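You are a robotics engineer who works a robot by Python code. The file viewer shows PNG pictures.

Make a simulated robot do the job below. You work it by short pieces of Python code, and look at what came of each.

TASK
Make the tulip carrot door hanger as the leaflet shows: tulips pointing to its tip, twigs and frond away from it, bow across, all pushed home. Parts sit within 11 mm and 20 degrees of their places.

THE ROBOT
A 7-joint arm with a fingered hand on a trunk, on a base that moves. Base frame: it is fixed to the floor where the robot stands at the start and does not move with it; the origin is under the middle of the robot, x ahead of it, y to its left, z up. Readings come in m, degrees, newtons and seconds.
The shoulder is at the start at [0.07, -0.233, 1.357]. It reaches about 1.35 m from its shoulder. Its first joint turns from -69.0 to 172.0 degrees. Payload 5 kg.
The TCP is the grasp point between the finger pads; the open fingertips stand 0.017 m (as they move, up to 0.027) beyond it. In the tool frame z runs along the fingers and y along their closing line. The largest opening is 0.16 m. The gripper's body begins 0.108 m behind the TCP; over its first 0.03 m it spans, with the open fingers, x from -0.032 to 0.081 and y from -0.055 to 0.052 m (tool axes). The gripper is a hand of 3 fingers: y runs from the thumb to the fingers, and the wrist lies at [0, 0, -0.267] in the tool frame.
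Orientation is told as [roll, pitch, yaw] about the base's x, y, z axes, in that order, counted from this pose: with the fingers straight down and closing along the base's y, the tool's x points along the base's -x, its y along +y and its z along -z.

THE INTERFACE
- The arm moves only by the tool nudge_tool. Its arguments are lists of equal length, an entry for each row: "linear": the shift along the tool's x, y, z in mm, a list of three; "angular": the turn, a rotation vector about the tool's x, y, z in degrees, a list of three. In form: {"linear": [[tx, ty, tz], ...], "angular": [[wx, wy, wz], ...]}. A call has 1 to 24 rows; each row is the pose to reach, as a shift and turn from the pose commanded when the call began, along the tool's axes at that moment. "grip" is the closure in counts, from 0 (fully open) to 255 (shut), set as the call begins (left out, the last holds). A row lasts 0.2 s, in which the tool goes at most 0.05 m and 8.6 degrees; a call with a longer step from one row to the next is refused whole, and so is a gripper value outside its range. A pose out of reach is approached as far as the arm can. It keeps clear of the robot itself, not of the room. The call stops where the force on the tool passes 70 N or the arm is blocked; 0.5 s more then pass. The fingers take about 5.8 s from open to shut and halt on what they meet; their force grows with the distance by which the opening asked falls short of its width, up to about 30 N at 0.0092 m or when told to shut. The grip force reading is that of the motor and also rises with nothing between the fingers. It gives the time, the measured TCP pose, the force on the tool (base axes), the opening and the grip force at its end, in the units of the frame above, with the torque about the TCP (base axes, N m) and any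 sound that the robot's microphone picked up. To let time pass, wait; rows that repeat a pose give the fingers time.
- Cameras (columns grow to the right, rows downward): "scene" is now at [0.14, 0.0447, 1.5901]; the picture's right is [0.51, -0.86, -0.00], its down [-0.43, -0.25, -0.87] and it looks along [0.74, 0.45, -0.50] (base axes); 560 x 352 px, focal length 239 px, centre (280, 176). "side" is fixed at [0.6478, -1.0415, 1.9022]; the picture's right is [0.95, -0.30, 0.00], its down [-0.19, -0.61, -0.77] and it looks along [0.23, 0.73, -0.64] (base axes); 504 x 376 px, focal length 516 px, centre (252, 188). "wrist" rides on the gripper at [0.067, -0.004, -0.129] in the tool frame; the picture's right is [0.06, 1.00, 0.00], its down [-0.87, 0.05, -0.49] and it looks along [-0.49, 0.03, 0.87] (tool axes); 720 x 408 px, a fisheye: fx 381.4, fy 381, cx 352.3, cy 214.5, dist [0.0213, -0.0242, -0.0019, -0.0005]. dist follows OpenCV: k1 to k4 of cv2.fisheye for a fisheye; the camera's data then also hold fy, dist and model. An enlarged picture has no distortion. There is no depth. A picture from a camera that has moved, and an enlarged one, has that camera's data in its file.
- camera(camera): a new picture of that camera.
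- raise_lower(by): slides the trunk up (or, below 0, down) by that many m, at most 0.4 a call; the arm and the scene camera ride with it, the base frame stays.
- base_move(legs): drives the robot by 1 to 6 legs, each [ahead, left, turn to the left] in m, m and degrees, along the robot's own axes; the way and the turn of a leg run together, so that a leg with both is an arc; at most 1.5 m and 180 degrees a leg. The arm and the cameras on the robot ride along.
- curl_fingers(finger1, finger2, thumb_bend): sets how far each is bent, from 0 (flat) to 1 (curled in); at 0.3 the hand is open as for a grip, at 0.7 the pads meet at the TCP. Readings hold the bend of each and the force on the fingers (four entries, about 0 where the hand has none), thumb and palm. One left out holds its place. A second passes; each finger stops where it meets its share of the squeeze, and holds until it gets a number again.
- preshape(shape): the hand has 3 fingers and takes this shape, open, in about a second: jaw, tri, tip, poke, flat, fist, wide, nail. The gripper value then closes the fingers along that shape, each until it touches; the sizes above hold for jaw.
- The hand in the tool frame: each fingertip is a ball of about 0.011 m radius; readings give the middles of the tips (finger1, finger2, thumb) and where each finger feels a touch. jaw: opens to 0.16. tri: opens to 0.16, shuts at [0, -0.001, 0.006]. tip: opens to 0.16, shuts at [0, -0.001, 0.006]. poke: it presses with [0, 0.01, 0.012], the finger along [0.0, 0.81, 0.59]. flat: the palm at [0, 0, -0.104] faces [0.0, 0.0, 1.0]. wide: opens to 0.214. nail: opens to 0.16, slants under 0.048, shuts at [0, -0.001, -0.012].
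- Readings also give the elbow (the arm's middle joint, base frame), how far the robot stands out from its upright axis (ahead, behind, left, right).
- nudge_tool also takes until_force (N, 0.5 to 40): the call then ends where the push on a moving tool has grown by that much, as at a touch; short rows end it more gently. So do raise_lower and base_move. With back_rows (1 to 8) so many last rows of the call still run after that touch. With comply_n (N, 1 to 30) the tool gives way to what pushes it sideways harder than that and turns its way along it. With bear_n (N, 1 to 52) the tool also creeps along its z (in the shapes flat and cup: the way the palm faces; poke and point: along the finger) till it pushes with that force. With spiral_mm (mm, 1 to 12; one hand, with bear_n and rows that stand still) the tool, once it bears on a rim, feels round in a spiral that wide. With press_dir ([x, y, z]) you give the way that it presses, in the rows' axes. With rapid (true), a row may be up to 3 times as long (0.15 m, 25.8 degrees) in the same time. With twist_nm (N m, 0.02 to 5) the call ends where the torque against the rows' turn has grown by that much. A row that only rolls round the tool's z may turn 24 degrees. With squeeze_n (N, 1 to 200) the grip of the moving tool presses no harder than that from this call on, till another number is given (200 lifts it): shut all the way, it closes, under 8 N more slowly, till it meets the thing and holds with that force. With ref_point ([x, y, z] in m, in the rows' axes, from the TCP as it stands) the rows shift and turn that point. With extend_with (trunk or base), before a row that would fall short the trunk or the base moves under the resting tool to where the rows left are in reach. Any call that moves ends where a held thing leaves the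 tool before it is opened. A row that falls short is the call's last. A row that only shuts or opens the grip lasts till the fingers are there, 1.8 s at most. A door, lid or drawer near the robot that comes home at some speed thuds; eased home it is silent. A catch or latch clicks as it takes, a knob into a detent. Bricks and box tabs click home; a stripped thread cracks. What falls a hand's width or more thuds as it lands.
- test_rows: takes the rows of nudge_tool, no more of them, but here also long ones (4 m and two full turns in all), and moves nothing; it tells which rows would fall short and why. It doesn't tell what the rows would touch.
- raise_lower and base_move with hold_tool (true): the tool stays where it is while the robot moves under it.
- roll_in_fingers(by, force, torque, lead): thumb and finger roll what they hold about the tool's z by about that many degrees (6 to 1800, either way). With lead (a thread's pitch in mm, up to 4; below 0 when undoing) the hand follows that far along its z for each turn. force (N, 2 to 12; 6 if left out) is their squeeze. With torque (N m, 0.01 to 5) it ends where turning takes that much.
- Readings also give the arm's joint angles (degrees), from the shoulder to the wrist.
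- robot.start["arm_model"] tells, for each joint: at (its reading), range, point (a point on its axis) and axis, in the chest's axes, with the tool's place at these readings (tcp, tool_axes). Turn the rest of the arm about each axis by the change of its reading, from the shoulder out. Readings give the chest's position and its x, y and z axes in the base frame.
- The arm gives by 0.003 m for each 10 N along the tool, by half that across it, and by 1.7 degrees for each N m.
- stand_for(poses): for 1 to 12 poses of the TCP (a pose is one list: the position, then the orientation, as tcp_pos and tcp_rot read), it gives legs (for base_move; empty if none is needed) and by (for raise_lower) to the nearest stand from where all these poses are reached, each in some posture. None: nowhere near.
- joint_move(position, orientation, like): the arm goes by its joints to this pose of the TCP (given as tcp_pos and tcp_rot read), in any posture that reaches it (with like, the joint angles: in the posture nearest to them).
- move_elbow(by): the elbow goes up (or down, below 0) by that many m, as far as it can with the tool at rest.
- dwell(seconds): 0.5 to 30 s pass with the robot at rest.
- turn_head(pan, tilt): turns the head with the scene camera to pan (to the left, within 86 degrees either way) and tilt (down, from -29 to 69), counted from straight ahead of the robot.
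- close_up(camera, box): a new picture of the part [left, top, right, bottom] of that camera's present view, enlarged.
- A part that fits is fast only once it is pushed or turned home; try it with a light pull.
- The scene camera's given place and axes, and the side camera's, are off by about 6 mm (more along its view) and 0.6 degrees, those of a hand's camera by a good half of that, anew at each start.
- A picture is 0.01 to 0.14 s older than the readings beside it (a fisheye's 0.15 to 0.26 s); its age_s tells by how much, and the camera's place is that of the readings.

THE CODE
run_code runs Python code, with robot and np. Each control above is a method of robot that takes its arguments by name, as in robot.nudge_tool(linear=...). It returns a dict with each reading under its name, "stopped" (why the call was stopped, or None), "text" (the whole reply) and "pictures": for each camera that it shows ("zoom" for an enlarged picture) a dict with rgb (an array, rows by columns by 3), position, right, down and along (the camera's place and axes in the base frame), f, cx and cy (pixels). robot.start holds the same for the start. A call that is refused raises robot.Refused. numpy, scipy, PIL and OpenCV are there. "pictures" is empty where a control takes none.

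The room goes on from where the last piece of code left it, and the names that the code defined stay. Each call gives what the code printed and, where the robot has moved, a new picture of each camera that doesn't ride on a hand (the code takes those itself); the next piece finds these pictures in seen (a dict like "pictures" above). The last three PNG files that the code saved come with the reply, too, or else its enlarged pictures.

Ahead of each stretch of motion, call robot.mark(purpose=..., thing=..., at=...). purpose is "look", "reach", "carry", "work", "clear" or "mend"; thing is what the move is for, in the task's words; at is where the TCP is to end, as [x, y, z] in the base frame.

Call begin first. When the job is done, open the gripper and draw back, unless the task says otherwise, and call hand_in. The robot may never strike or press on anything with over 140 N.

Request:
begin()

```text
The code runs in /workdir/runs/start0.
clock: 0.0
tcp_pos: [0.7832, -0.0543, 1.2603]
tcp_rot: [0.0, 0.2, 0.0]
wrist_force: [0.4, 0.1, -0.6]
moment: [0.01, -0.02, 0.01]
finger_gap: 0.16
grip_force: 0.1
shape: jaw
bend: [0.3, 0.3, 0.3]
finger forces: [0.0, 0.0, 0.0, 0.0, 0.1, 0.0]
fingertips: [[0.0148, 0.0902, 0.0068], [-0.0146, 0.0894, 0.0069], [-0.0006, -0.0917, 0.0049]]
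joint angles: [122.5, 21.5, -107.6, 93.3, -83.7, 29.4, 68.7]
elbow: [0.5298, -0.406, 1.6366]
trunk travel left (down, up): [-0.747, 0.193]
robot x, y, heading: [0.0023, -0.0017, -0.1]
stands out: [0.846, 0.28, 0.28, 0.5]
chest position: [0.0075, -0.0047, 1.356]
chest axes: [[1.0, 0.0, -0.0049], [0.0, 1.0, 0.0027], [0.0049, -0.0027, 1.0]]
head pan, tilt: [30.8, 29.5]
at 0 s; pictures: scene, side
```

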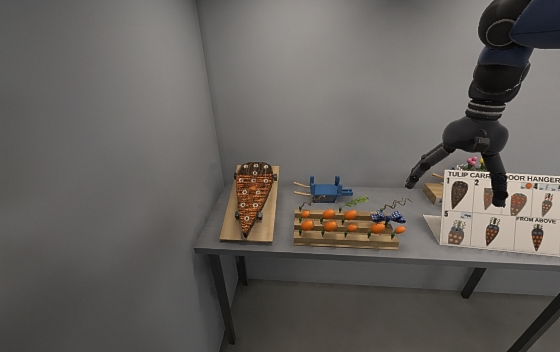

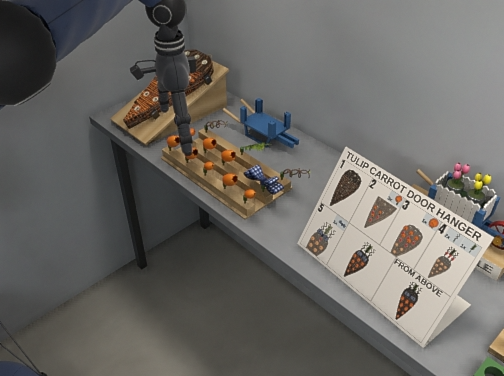

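```python
from PIL import Image
import cv2, json
def save(p,name,scale=1):
    im=Image.fromarray(p['rgb'].astype(np.uint8))
    if scale!=1: im=im.resize((int(im.width*scale),int(im.height*scale)),Image.LANCZOS)
    im.save(name)
print(robot.start.keys())
print(robot.start['arm_model'])
z1=robot.close_up(camera='side',box=[295,140,500,345])
print(z1['text'])
for k,v in z1['pictures'].items(): print(k,{a:(b if a!='rgb' else b.shape) for a,b in v.items()})
z2=robot.close_up(camera='scene',box=[205,150,305,250])
z3=robot.close_up(camera='scene',box=[285,170,425,260])
```

```text
dict_keys(['stopped', 'text', 'clock', 'tcp_pos', 'tcp_rot', 'wrist_force', 'moment', 'finger_gap', 'grip_force', 'shape', 'bend', 'finger forces', 'fingertips', 'joint angles', 'elbow', 'trunk travel left (down, up)', 'robot x, y, heading', 'stands out', 'chest position', 'chest axes', 'head pan, tilt', 'pictures', 'arm_model'])
{'at': [122.5, 21.53, -107.58, 93.26, -83.73, 29.43, 68.69], 'range': [[-66.0, 170.0], [-23.0, 147.0], [-147.0, 147.0], [2.0, 144.0], [-84.0, 84.0], [-115.0, 115.0], [-172.0, 172.0]], 'point': [[0.0634, -0.1416, 0.0012], [0.0634, -0.2295, 0.0015], [0.1952, -0.2911, 0.0865], [0.5199, -0.4015, 0.2823], [0.7253, -0.029, 0.2606], [0.7691, -0.0463, 0.179], [0.7696, -0.0465, 0.124]], 'axis': [[0.0, -1.0, 0.0027], [0.5414, -0.0023, -0.8408], [0.7821, -0.3656, 0.5046], [-0.4229, 0.2834, 0.8607], [0.8069, -0.3146, 0.5], [0.3639, 0.9315, -0.001], [0.0088, -0.0045, -1.0]], 'slides': [False, False, False, False, False, False, False], 'tcp': [0.7715, -0.0475, -0.0877], 'tool_axes': [[-1.0, 0.0004, -0.0088], [0.0005, 1.0, -0.0045], [0.0088, -0.0045, -1.0]]}
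1.83 times; it has an f, cx and cy of its own
zoom {'position': array([ 0.6478, -1.0415,  1.9022]), 'right': array([ 0.9534, -0.3018,  0.    ]), 'down': array([-0.1933, -0.6106, -0.768 ]), 'along': array([ 0.2318,  0.7322, -0.6404]), 'f': 947.4, 'cx': 41.8, 'cy': 88.0, 'age_s': 0.094, 'rgb': (376, 504, 3)}
at 0 s; pictures: 002_zoom.png, 003_zoom.png, 004_zoom.png
```

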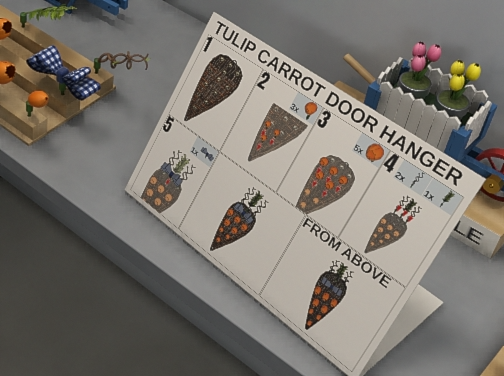

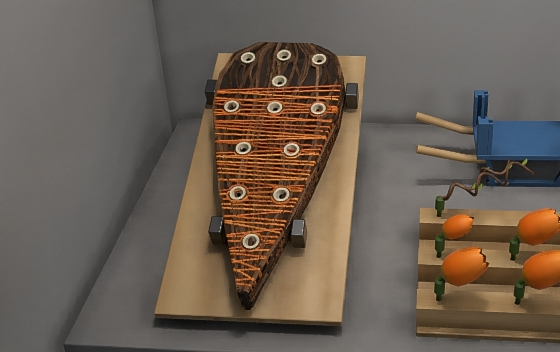

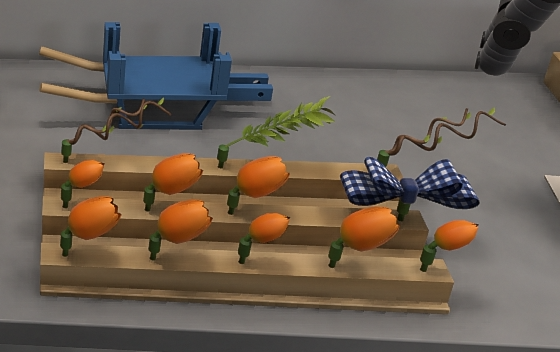

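```python
def zoom(cam,box,name=None,scale=2):
    z=robot.close_up(camera=cam,box=box)['pictures']['zoom']
    if name: save(z,name,scale)
    return z
a=zoom('scene',[438,165,520,215],'a.png')
b=zoom('scene',[490,165,560,220],'b.png')
c=zoom('scene',[435,205,520,255],'c.png')
```

```text
at 0 s; pictures: a.png, b.png, c.png
```

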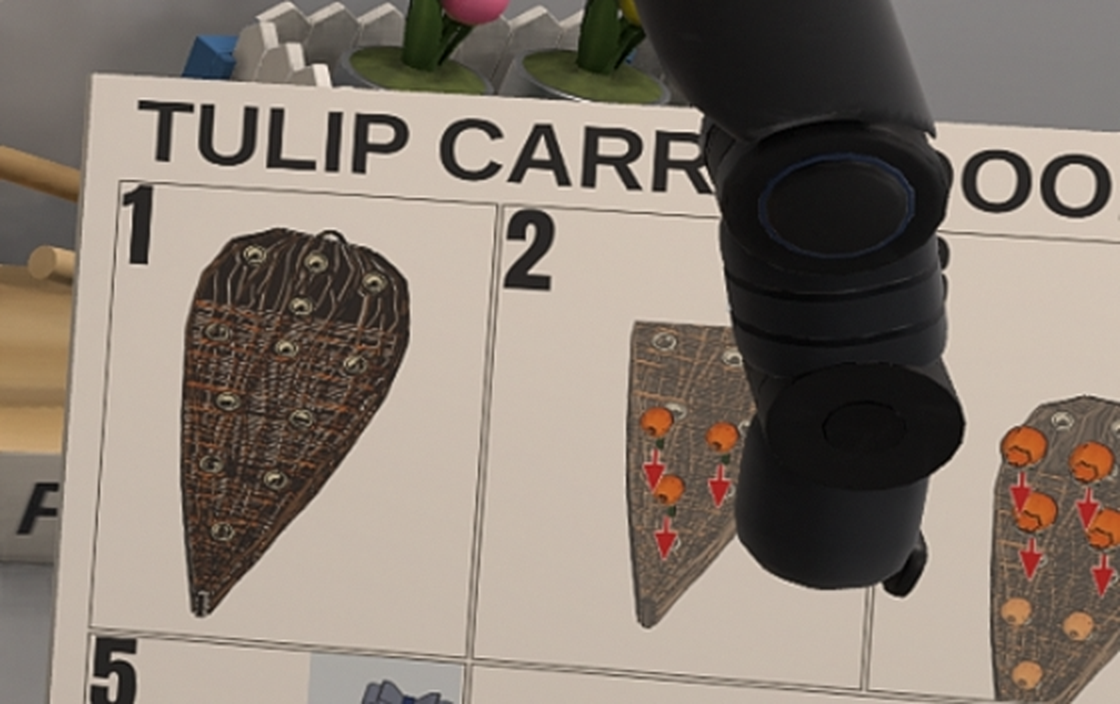

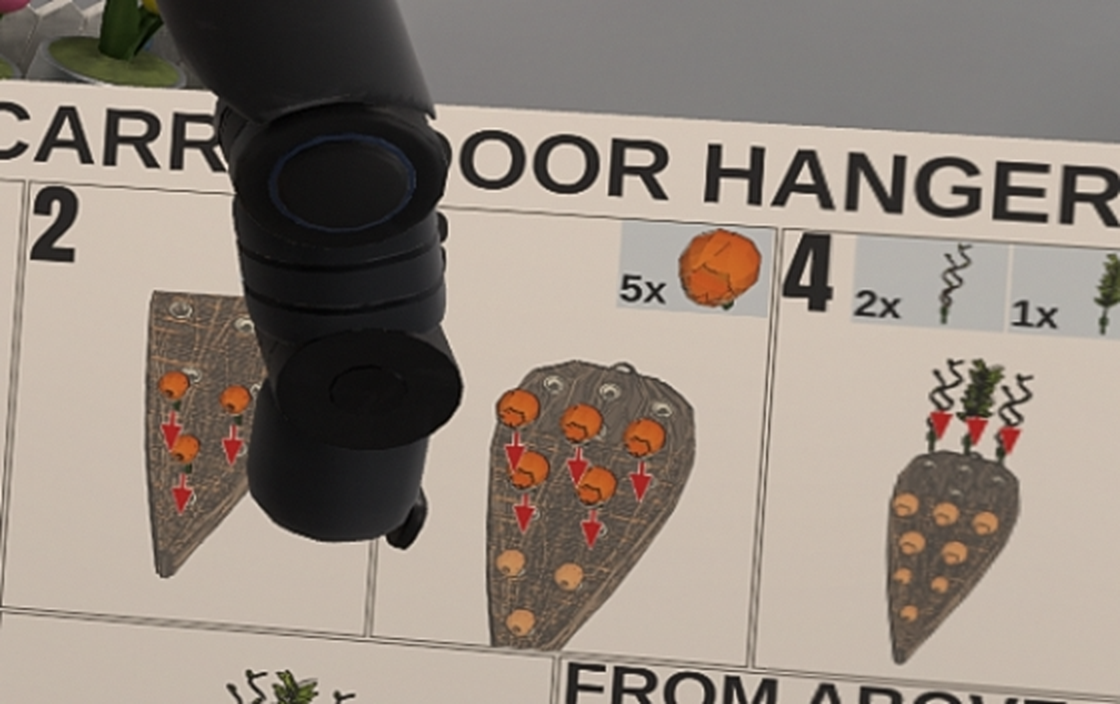

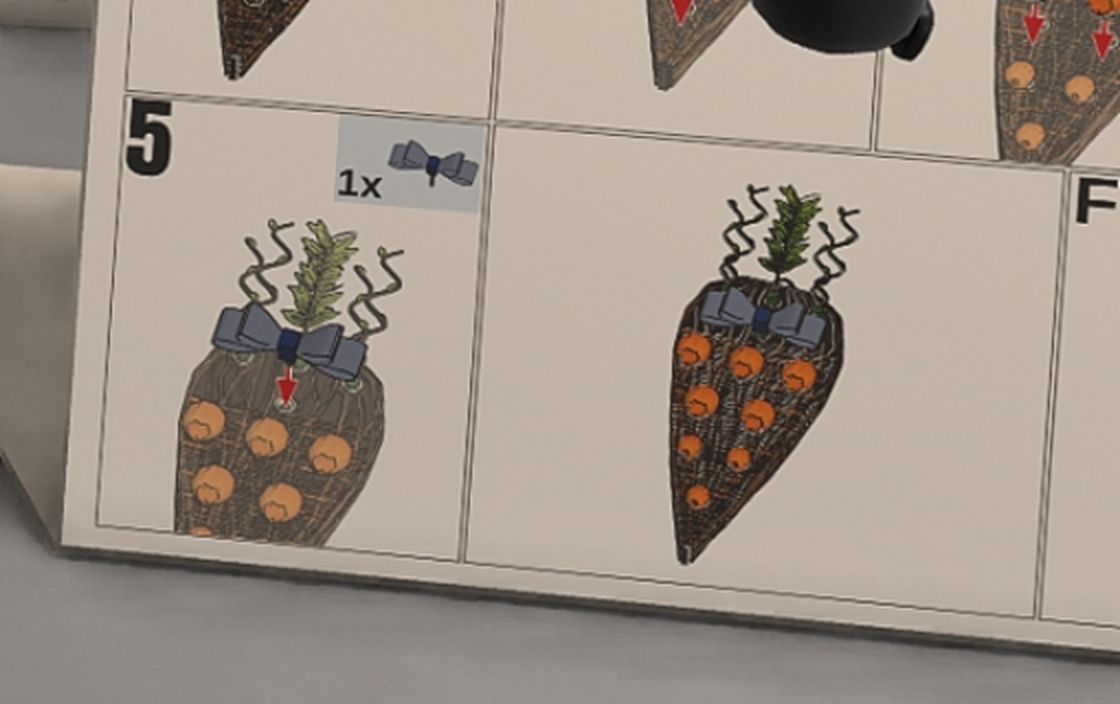

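```python
a=zoom('side',[360,185,444,260],'a.png')
b=zoom('side',[415,220,490,290],'b.png')
c=zoom('side',[370,255,454,330],'c.png')
```

```text
at 0 s; pictures: a.png, b.png, c.png
```

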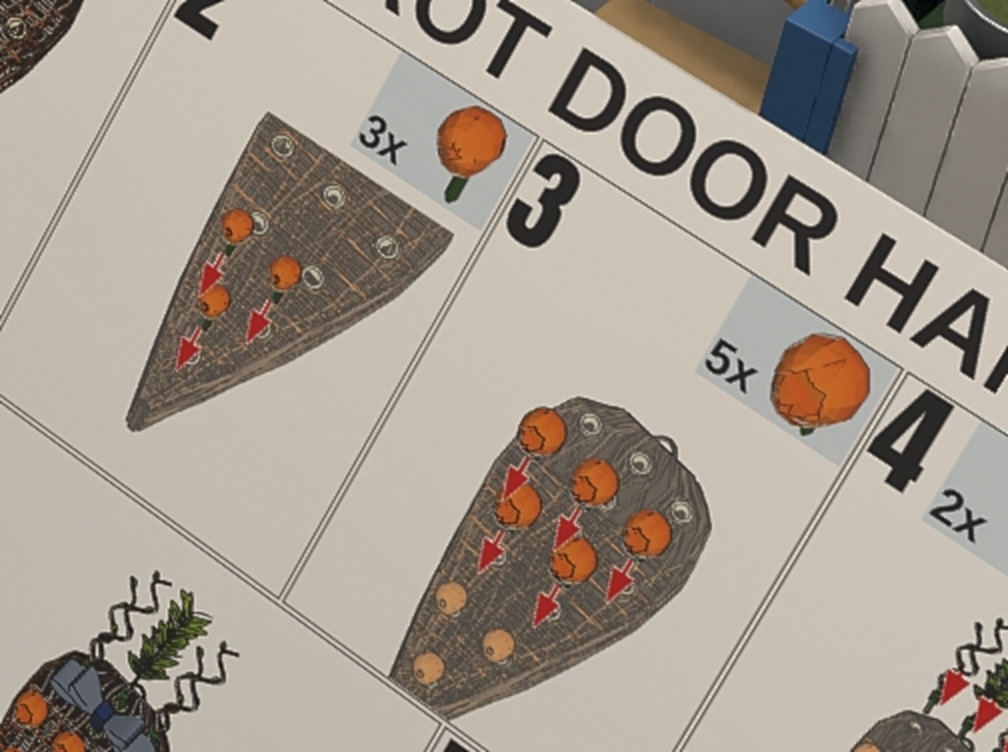

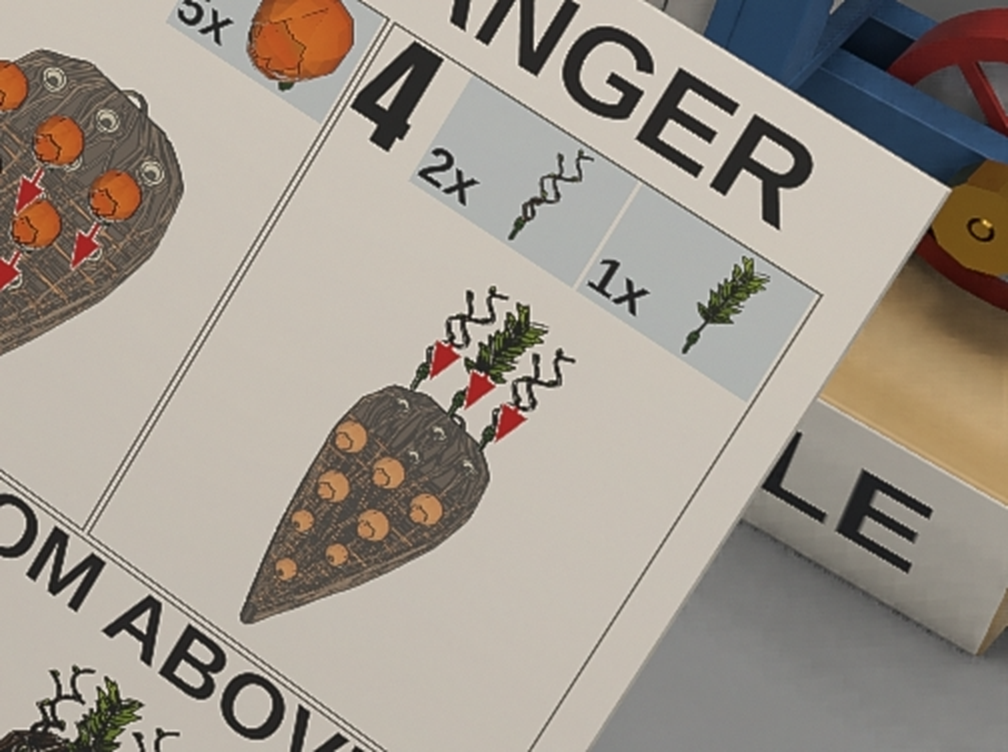

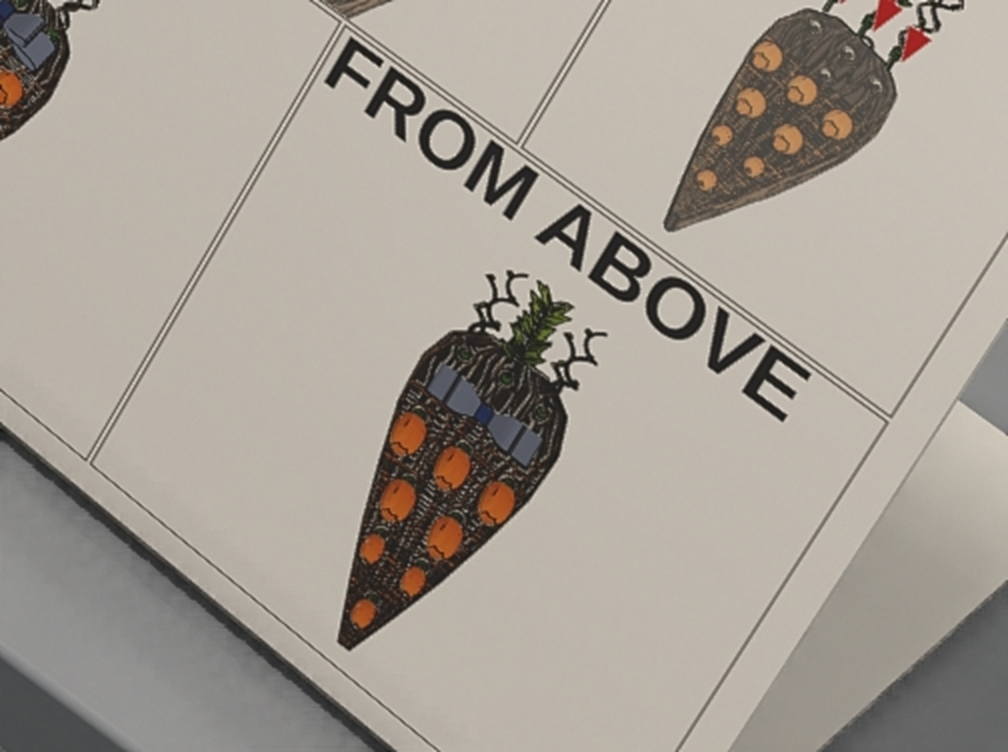

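```python
S1=zoom('side',[158,115,242,178],'a.png')
S2=zoom('side',[215,135,315,215],'b.png')
S3=zoom('side',[110,45,230,145],'c.png')
```

```text
at 0 s; pictures: a.png, b.png, c.png
```

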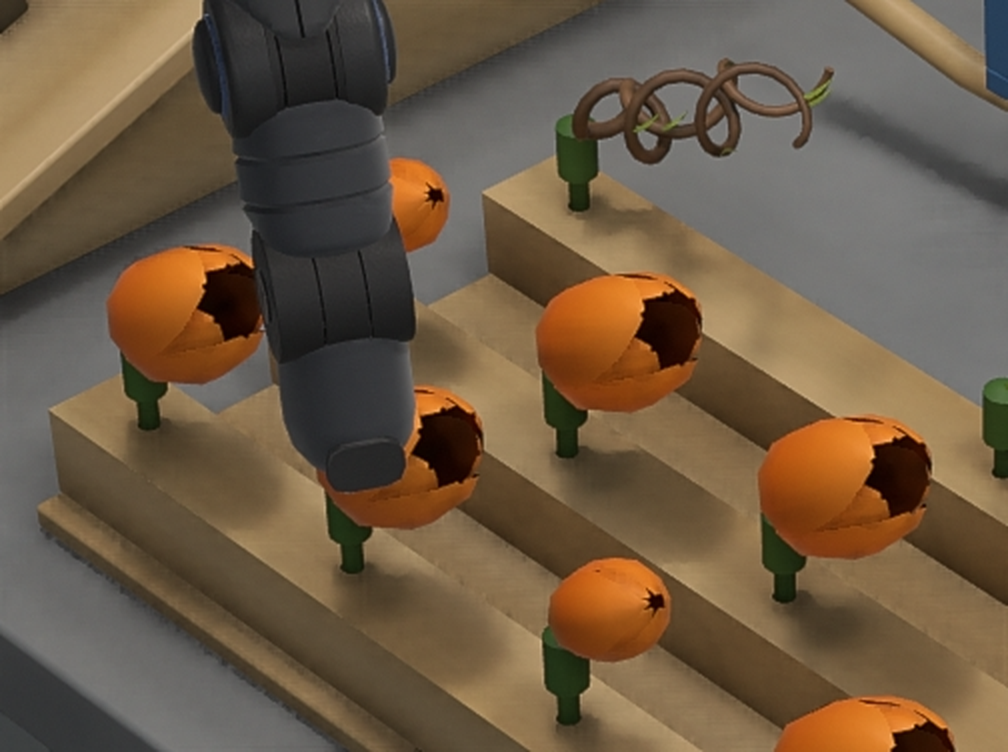

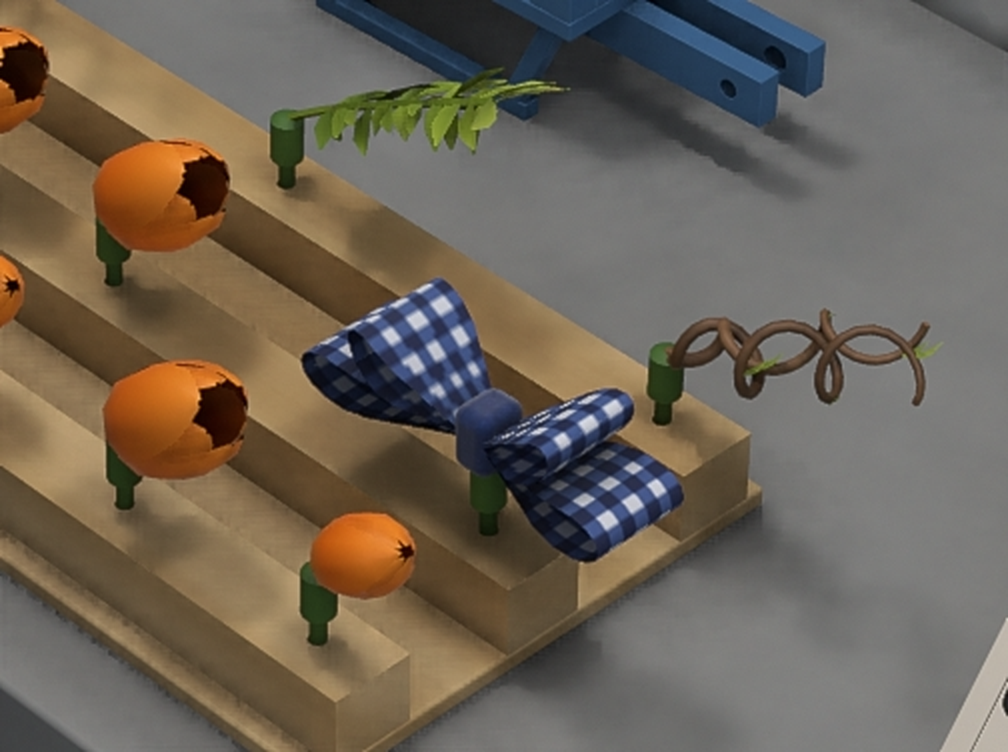

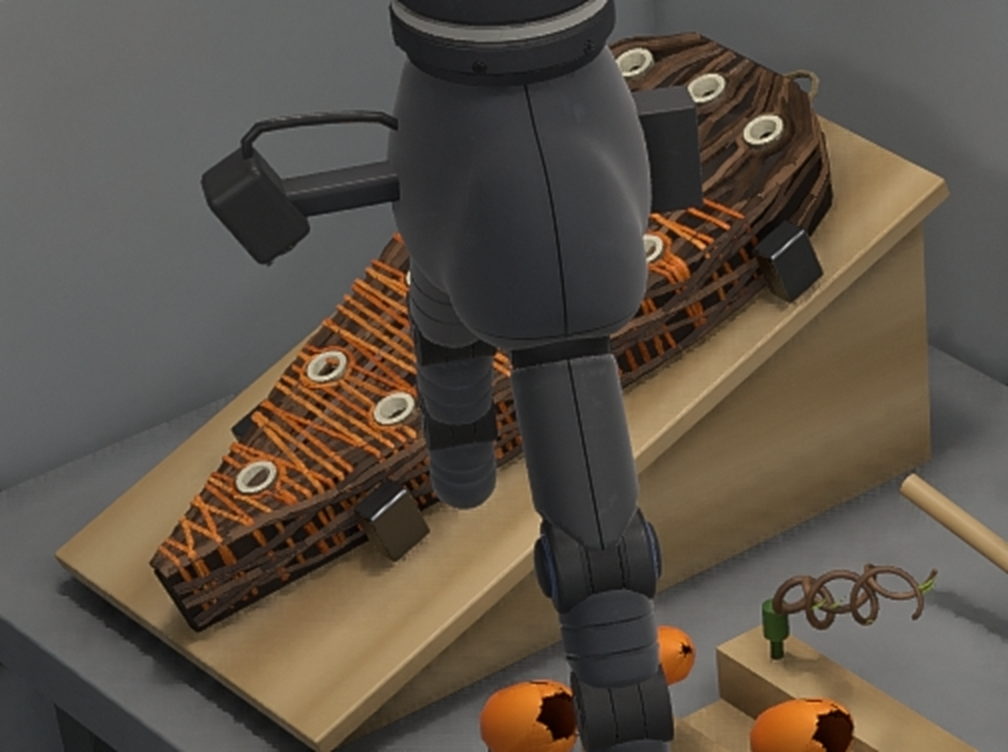

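```python
C1=zoom('scene',[288,195,358,245],'a.png')
C2=zoom('scene',[340,192,415,245],'b.png')
w=robot.camera(camera='wrist')['pictures']['wrist']; save(w,'c.png',1.5)
print({a:(b if a!='rgb' else b.shape) for a,b in w.items()})
for z in (C1,C2,S1,S2,S3): print({a:(b if a!='rgb' else b.shape) for a,b in z.items()})
```

```text
{'position': array([ 0.7175, -0.0586,  1.3896]), 'right': array([-0.0632,  0.998 ,  0.0017]), 'down': array([0.8693, 0.0542, 0.4914]), 'along': array([ 0.4903,  0.0326, -0.8709]), 'f': 381.4, 'cx': 352.3, 'cy': 214.5, 'fy': 381.0, 'dist': array([ 0.0213, -0.0242, -0.0019, -0.0005]), 'model': 'fisheye', 'age_s': 0.227, 'rgb': (408, 720, 3)}
{'position': array([0.14  , 0.0447, 1.5901]), 'right': array([ 0.5119, -0.859 , -0.0048]), 'down': array([-0.4276, -0.25  , -0.8687]), 'along': array([ 0.745 ,  0.4468, -0.4953]), 'f': 1683.6, 'cx': -22.7, 'cy': -133.8, 'age_s': 0.076, 'rgb': (352, 560, 3)}
{'position': array([0.14  , 0.0447, 1.5901]), 'right': array([ 0.5119, -0.859 , -0.0048]), 'down': array([-0.4276, -0.25  , -0.8687]), 'along': array([ 0.745 ,  0.4468, -0.4953]), 'f': 1588.3, 'cx': -367.5, 'cy': -106.3, 'age_s': 0.076, 'rgb': (352, 560, 3)}
{'position': array([ 0.6478, -1.0415,  1.9022]), 'right': array([ 0.9534, -0.3018,  0.    ]), 'down': array([-0.1933, -0.6106, -0.768 ]), 'along': array([ 0.2318,  0.7322, -0.6404]), 'f': 3082.8, 'cx': 562.3, 'cy': 435.7, 'age_s': 0.094, 'rgb': (376, 504, 3)}
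{'position': array([ 0.6478, -1.0415,  1.9022]), 'right': array([ 0.9534, -0.3018,  0.    ]), 'down': array([-0.1933, -0.6106, -0.768 ]), 'along': array([ 0.2318,  0.7322, -0.6404]), 'f': 2427.7, 'cx': 190.9, 'cy': 249.1, 'age_s': 0.094, 'rgb': (376, 504, 3)}
{'position': array([ 0.6478, -1.0415,  1.9022]), 'right': array([ 0.9534, -0.3018,  0.    ]), 'down': array([-0.1933, -0.6106, -0.768 ]), 'along': array([ 0.2318,  0.7322, -0.6404]), 'f': 1942.1, 'cx': 560.3, 'cy': 537.7, 'age_s': 0.094, 'rgb': (376, 504, 3)}
at 0 s; pictures: a.png, b.png, c.png
```

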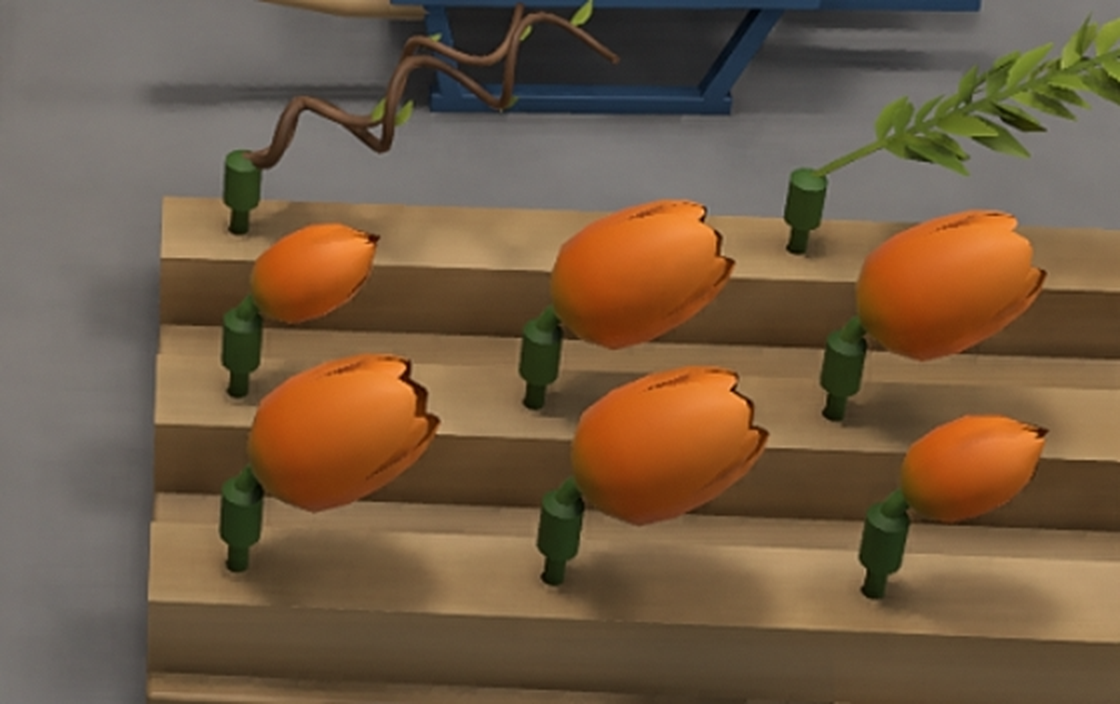

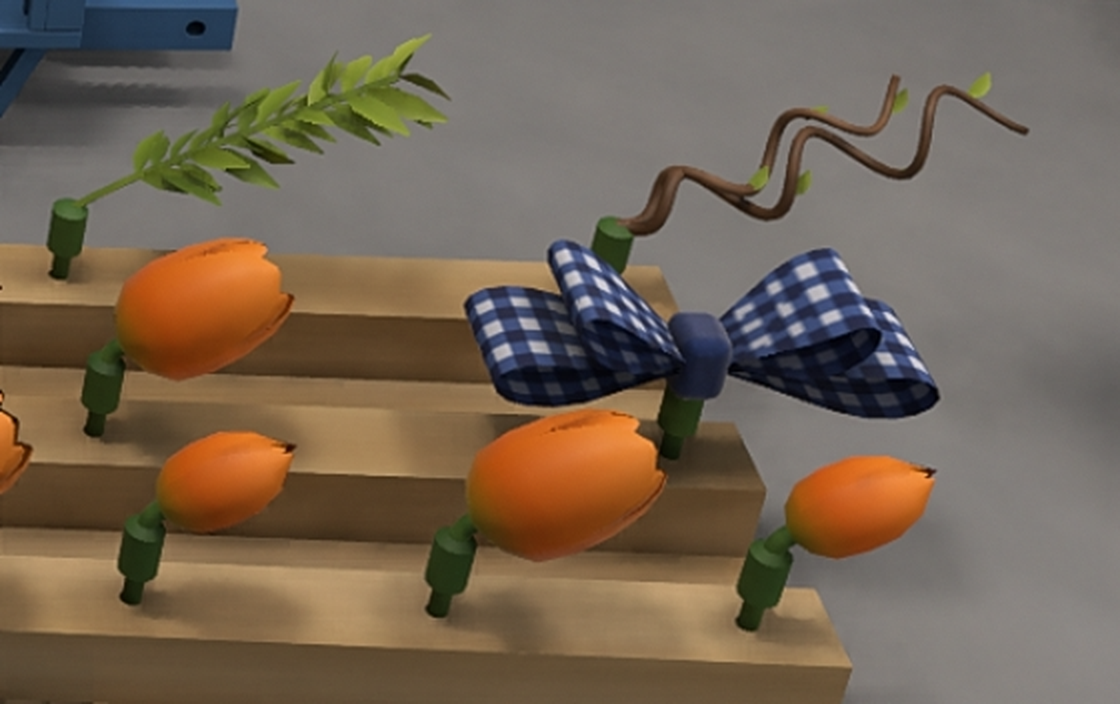

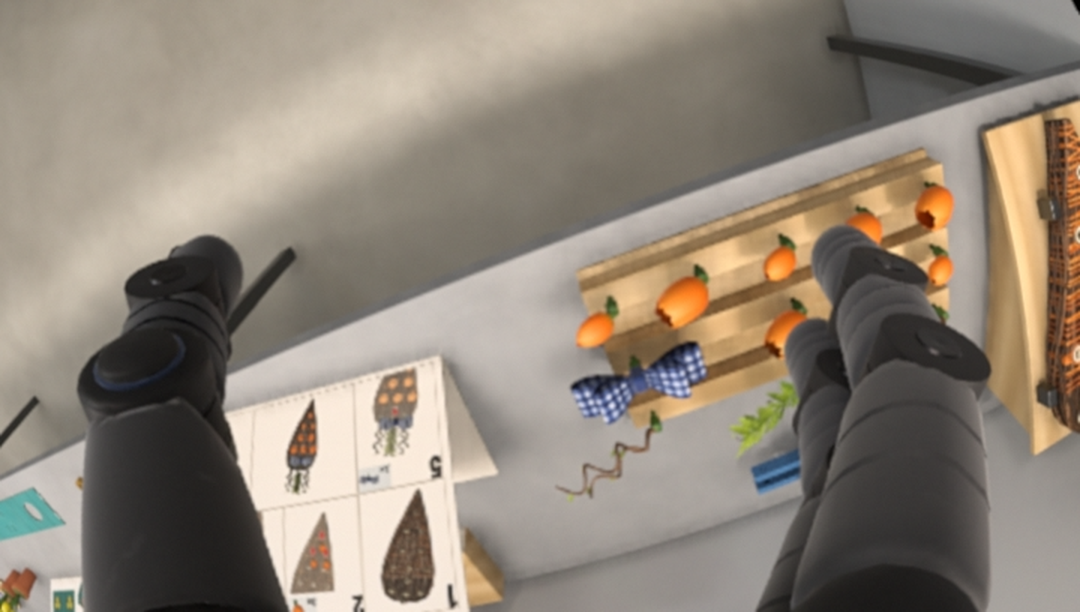

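```python
np.set_printoptions(precision=4,suppress=True,linewidth=160)
from scipy.spatial.transform import Rotation as Rot
from scipy.optimize import least_squares
def ray(p,uv,s=1):
    u=(uv[0]+0.5)/s-0.5; v=(uv[1]+0.5)/s-0.5
    if p.get('model')=='fisheye':
        K=np.array([[p['f'],0,p['cx']],[0,p['fy'],p['cy']],[0,0,1]])
        x,y=cv2.fisheye.undistortPoints(np.array([[[u,v]]],float),K,np.array(p['dist']))[0,0]
    else:
        x=(u-p['cx'])/p['f']; y=(v-p['cy'])/p.get('fy',p['f'])
    d=np.array(p['right'])*x+np.array(p['down'])*y+np.array(p['along'])
    return np.array(p['position'],float),d/np.linalg.norm(d)
def proj(p,X,s=1):
    d=np.array(X,float)-p['position']
    c=np.array([d@p['right'],d@p['down'],d@p['along']])
    if p.get('model')=='fisheye':
        r=np.hypot(c[0],c[1]); th=np.arctan2(r,c[2]); k=p['dist']
        td=th*(1+k[0]*th**2+k[1]*th**4+k[2]*th**6+k[3]*th**8)
        uv=np.array([p['f']*td*c[0]/r+p['cx'],p['fy']*td*c[1]/r+p['cy']])
    else: uv=np.array([p['f']*c[0]/c[2]+p['cx'],p.get('fy',p['f'])*c[1]/c[2]+p['cy']])
    return (uv+0.5)*s-0.5
def tri(*rays):
    A=np.zeros((3,3));b=np.zeros(3)
    for o,d in rays:
        M=np.eye(3)-np.outer(d,d);A+=M;b+=M@o
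    X=np.linalg.solve(A,b)
    return X,[round(float(np.linalg.norm(np.cross(X-o,d)))*1000,1) for o,d in rays]
W0=w
obs={'twA':[(C1,(239,231)),(S1,(579,206))],
'L1':[(C1,(237,567)),(S1,(149,425))],
'L2':[(C1,(553,581)),(S1,(352,568))],
's2':[(C1,(874,593)),(S1,(568,719))],
'L3':[(C1,(534,404)),(S1,(567,452))],
'L4':[(C1,(833,415)),(S1,(784,596))],
'fr':[(C2,(59,275)),(S2,(287,184))],
'L5':[(C2,(437,611)),(S2,(125,504))],
's3':[(C2,(748,625)),(S2,(318,639))],
'bow':[(C2,(670,454)),(S2,(488,530))],
'twBtop':[(C2,(614,227)),(S2,(666,353))],
'frtop':[(C2,(70,207)),(S2,(287,119))],
's3tip':[(C2,(934,471)),(S2,(405,551))],
's2tip':[(C2,(294,448)),(S1,(655,601))],
}
for k,o in obs.items(): print(k,*tri(*[ray(p,uv,2) for p,uv in o]))
C3=zoom('scene',[225,155,290,200],'a.png')
C4=zoom('scene',[222,190,287,240],'b.png')
Wz1=zoom('wrist',[370,160,530,340],'c.png',1.5)
```

```text
twA [0.9432 0.42   0.9069] [7.1, 7.1]
L1 [0.8045 0.3511 0.9067] [7.3, 7.3]
L2 [0.8441 0.2702 0.9073] [6.8, 6.8]
s2 [0.8839 0.1893 0.9084] [6.2, 6.2]
L3 [0.9114 0.3036 0.9077] [6.6, 6.6]
L4 [0.9511 0.2231 0.9084] [6.1, 6.1]
fr [1.0228 0.2586 0.9083] [6.0, 6.0]
L5 [0.9239 0.1092 0.909 ] [5.7, 5.7]
s3 [0.9634 0.0283 0.9097] [5.4, 5.4]
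bow [1.03   0.0617 0.91  ] [5.2, 5.2]
twBtop [1.1021 0.0973 0.9376] [4.7, 4.7]
frtop [1.0234 0.2583 0.9364] [5.4, 5.4]
s3tip [ 0.9808 -0.0063  0.9703] [4.2, 4.2]
s2tip [0.9019 0.1549 0.9684] [5.4, 5.4]
at 0 s; pictures: a.png, b.png, c.png
```

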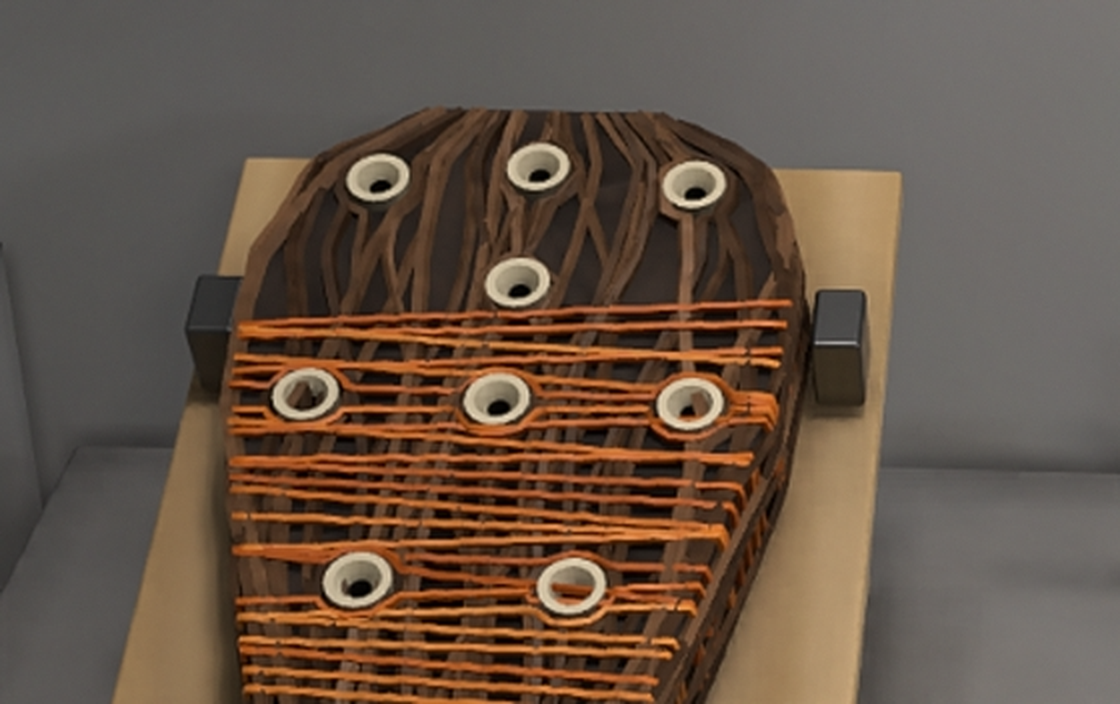

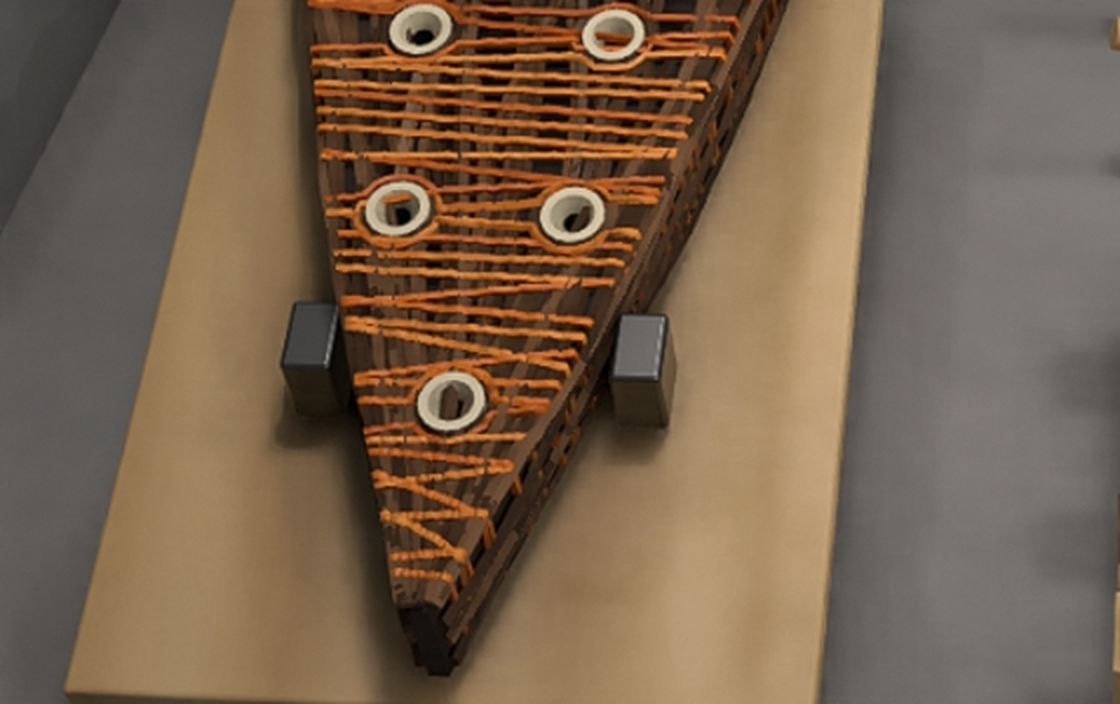

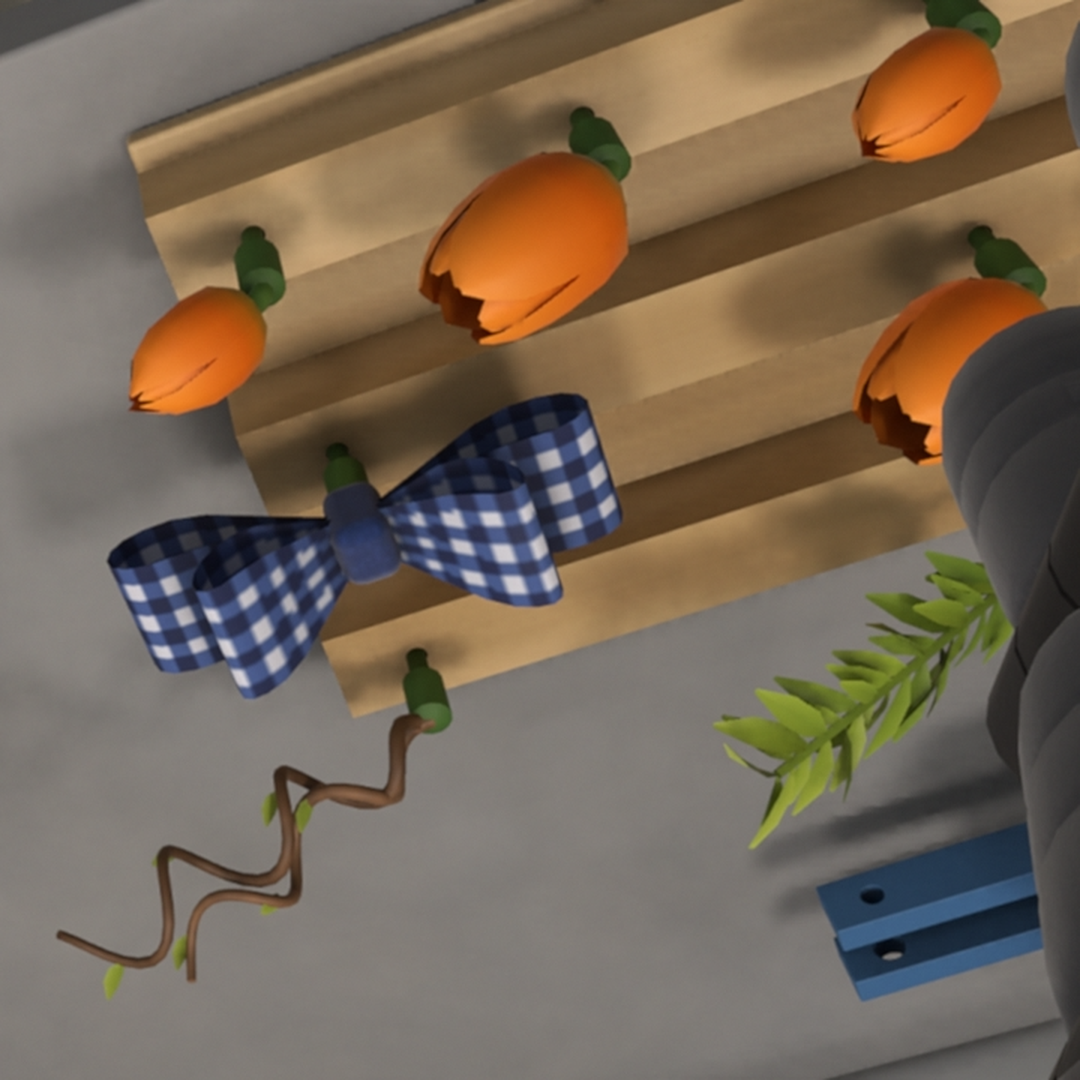

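```python
Wz2=zoom('wrist',[540,90,660,230],'a.png',1.5)
Wz3=zoom('wrist',[630,60,720,310],'b.png',1.5)
Wz4=zoom('wrist',[375,165,485,245],'c.png',1.5)
for z in (Wz1,Wz2,Wz3,Wz4): print({a:(b if a!='rgb' else b.shape) for a,b in z.items()})
so={'T0':[(C4,(451,402)),(S3,(256,477))],
'T1L':[(C4,(398,208)),(S3,(327,366))],
'T1R':[(C4,(572,214)),(S3,(394,408))],
'TwL':[(C3,(377,178)),(S3,(634,64))],
'Fr':[(C3,(538,167)),(S3,(706,88))],
'TwR':[(C3,(694,184)),(S3,(763,130))]}
SP={}
for k,o in so.items():
    SP[k],e=tri(*[ray(p,uv,2) for p,uv in o]); print(k,SP[k],e)
P=np.array(list(SP.values())); u,s,vt=np.linalg.svd(P-P.mean(0)); print(s,vt, np.degrees(np.arccos(abs(vt[2,2]))))
```

```text
{'position': array([ 0.7175, -0.0586,  1.3896]), 'right': array([-0.0632,  0.998 ,  0.0017]), 'down': array([0.8693, 0.0542, 0.4914]), 'along': array([ 0.4903,  0.0326, -0.8709]), 'f': 1375.1, 'cx': -30.5, 'cy': 213.0, 'age_s': 0.227, 'rgb': (720, 720, 3)}
{'position': array([ 0.7175, -0.0586,  1.3896]), 'right': array([-0.0632,  0.998 ,  0.0017]), 'down': array([0.8693, 0.0542, 0.4914]), 'along': array([ 0.4903,  0.0326, -0.8709]), 'f': 1279.1, 'cx': -683.0, 'cy': 610.5, 'age_s': 0.227, 'rgb': (720, 720, 3)}
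{'position': array([ 0.7175, -0.0586,  1.3896]), 'right': array([-0.0632,  0.998 ,  0.0017]), 'down': array([0.8693, 0.0542, 0.4914]), 'along': array([ 0.4903,  0.0326, -0.8709]), 'f': 667.3, 'cx': -480.4, 'cy': 457.5, 'age_s': 0.227, 'rgb': (720, 720, 3)}
{'position': array([ 0.7175, -0.0586,  1.3896]), 'right': array([-0.0632,  0.998 ,  0.0017]), 'down': array([0.8693, 0.0542, 0.4914]), 'along': array([ 0.4903,  0.0326, -0.8709]), 'f': 2366.5, 'cx': -140.8, 'cy': 421.8, 'age_s': 0.227, 'rgb': (720, 720, 3)}
T0 [0.7326 0.5622 0.9571] [8.1, 8.1]
T1L [0.7768 0.6149 0.9791] [8.1, 8.1]
T1R [0.8005 0.5665 0.9795] [7.8, 7.8]
TwL [0.9568 0.7331 1.0533] [7.4, 7.4]
Fr [0.9833 0.6894 1.0567] [7.4, 7.4]
TwR [1.     0.6414 1.0552] [6.9, 6.9]
[0.3109 0.0812 0.0007] [[ 0.8399  0.4286  0.333 ]
 [-0.4472  0.8942 -0.0229]
 [-0.3076 -0.1297  0.9426]] 19.49882262463636
at 0 s; pictures: a.png, b.png, c.png
```

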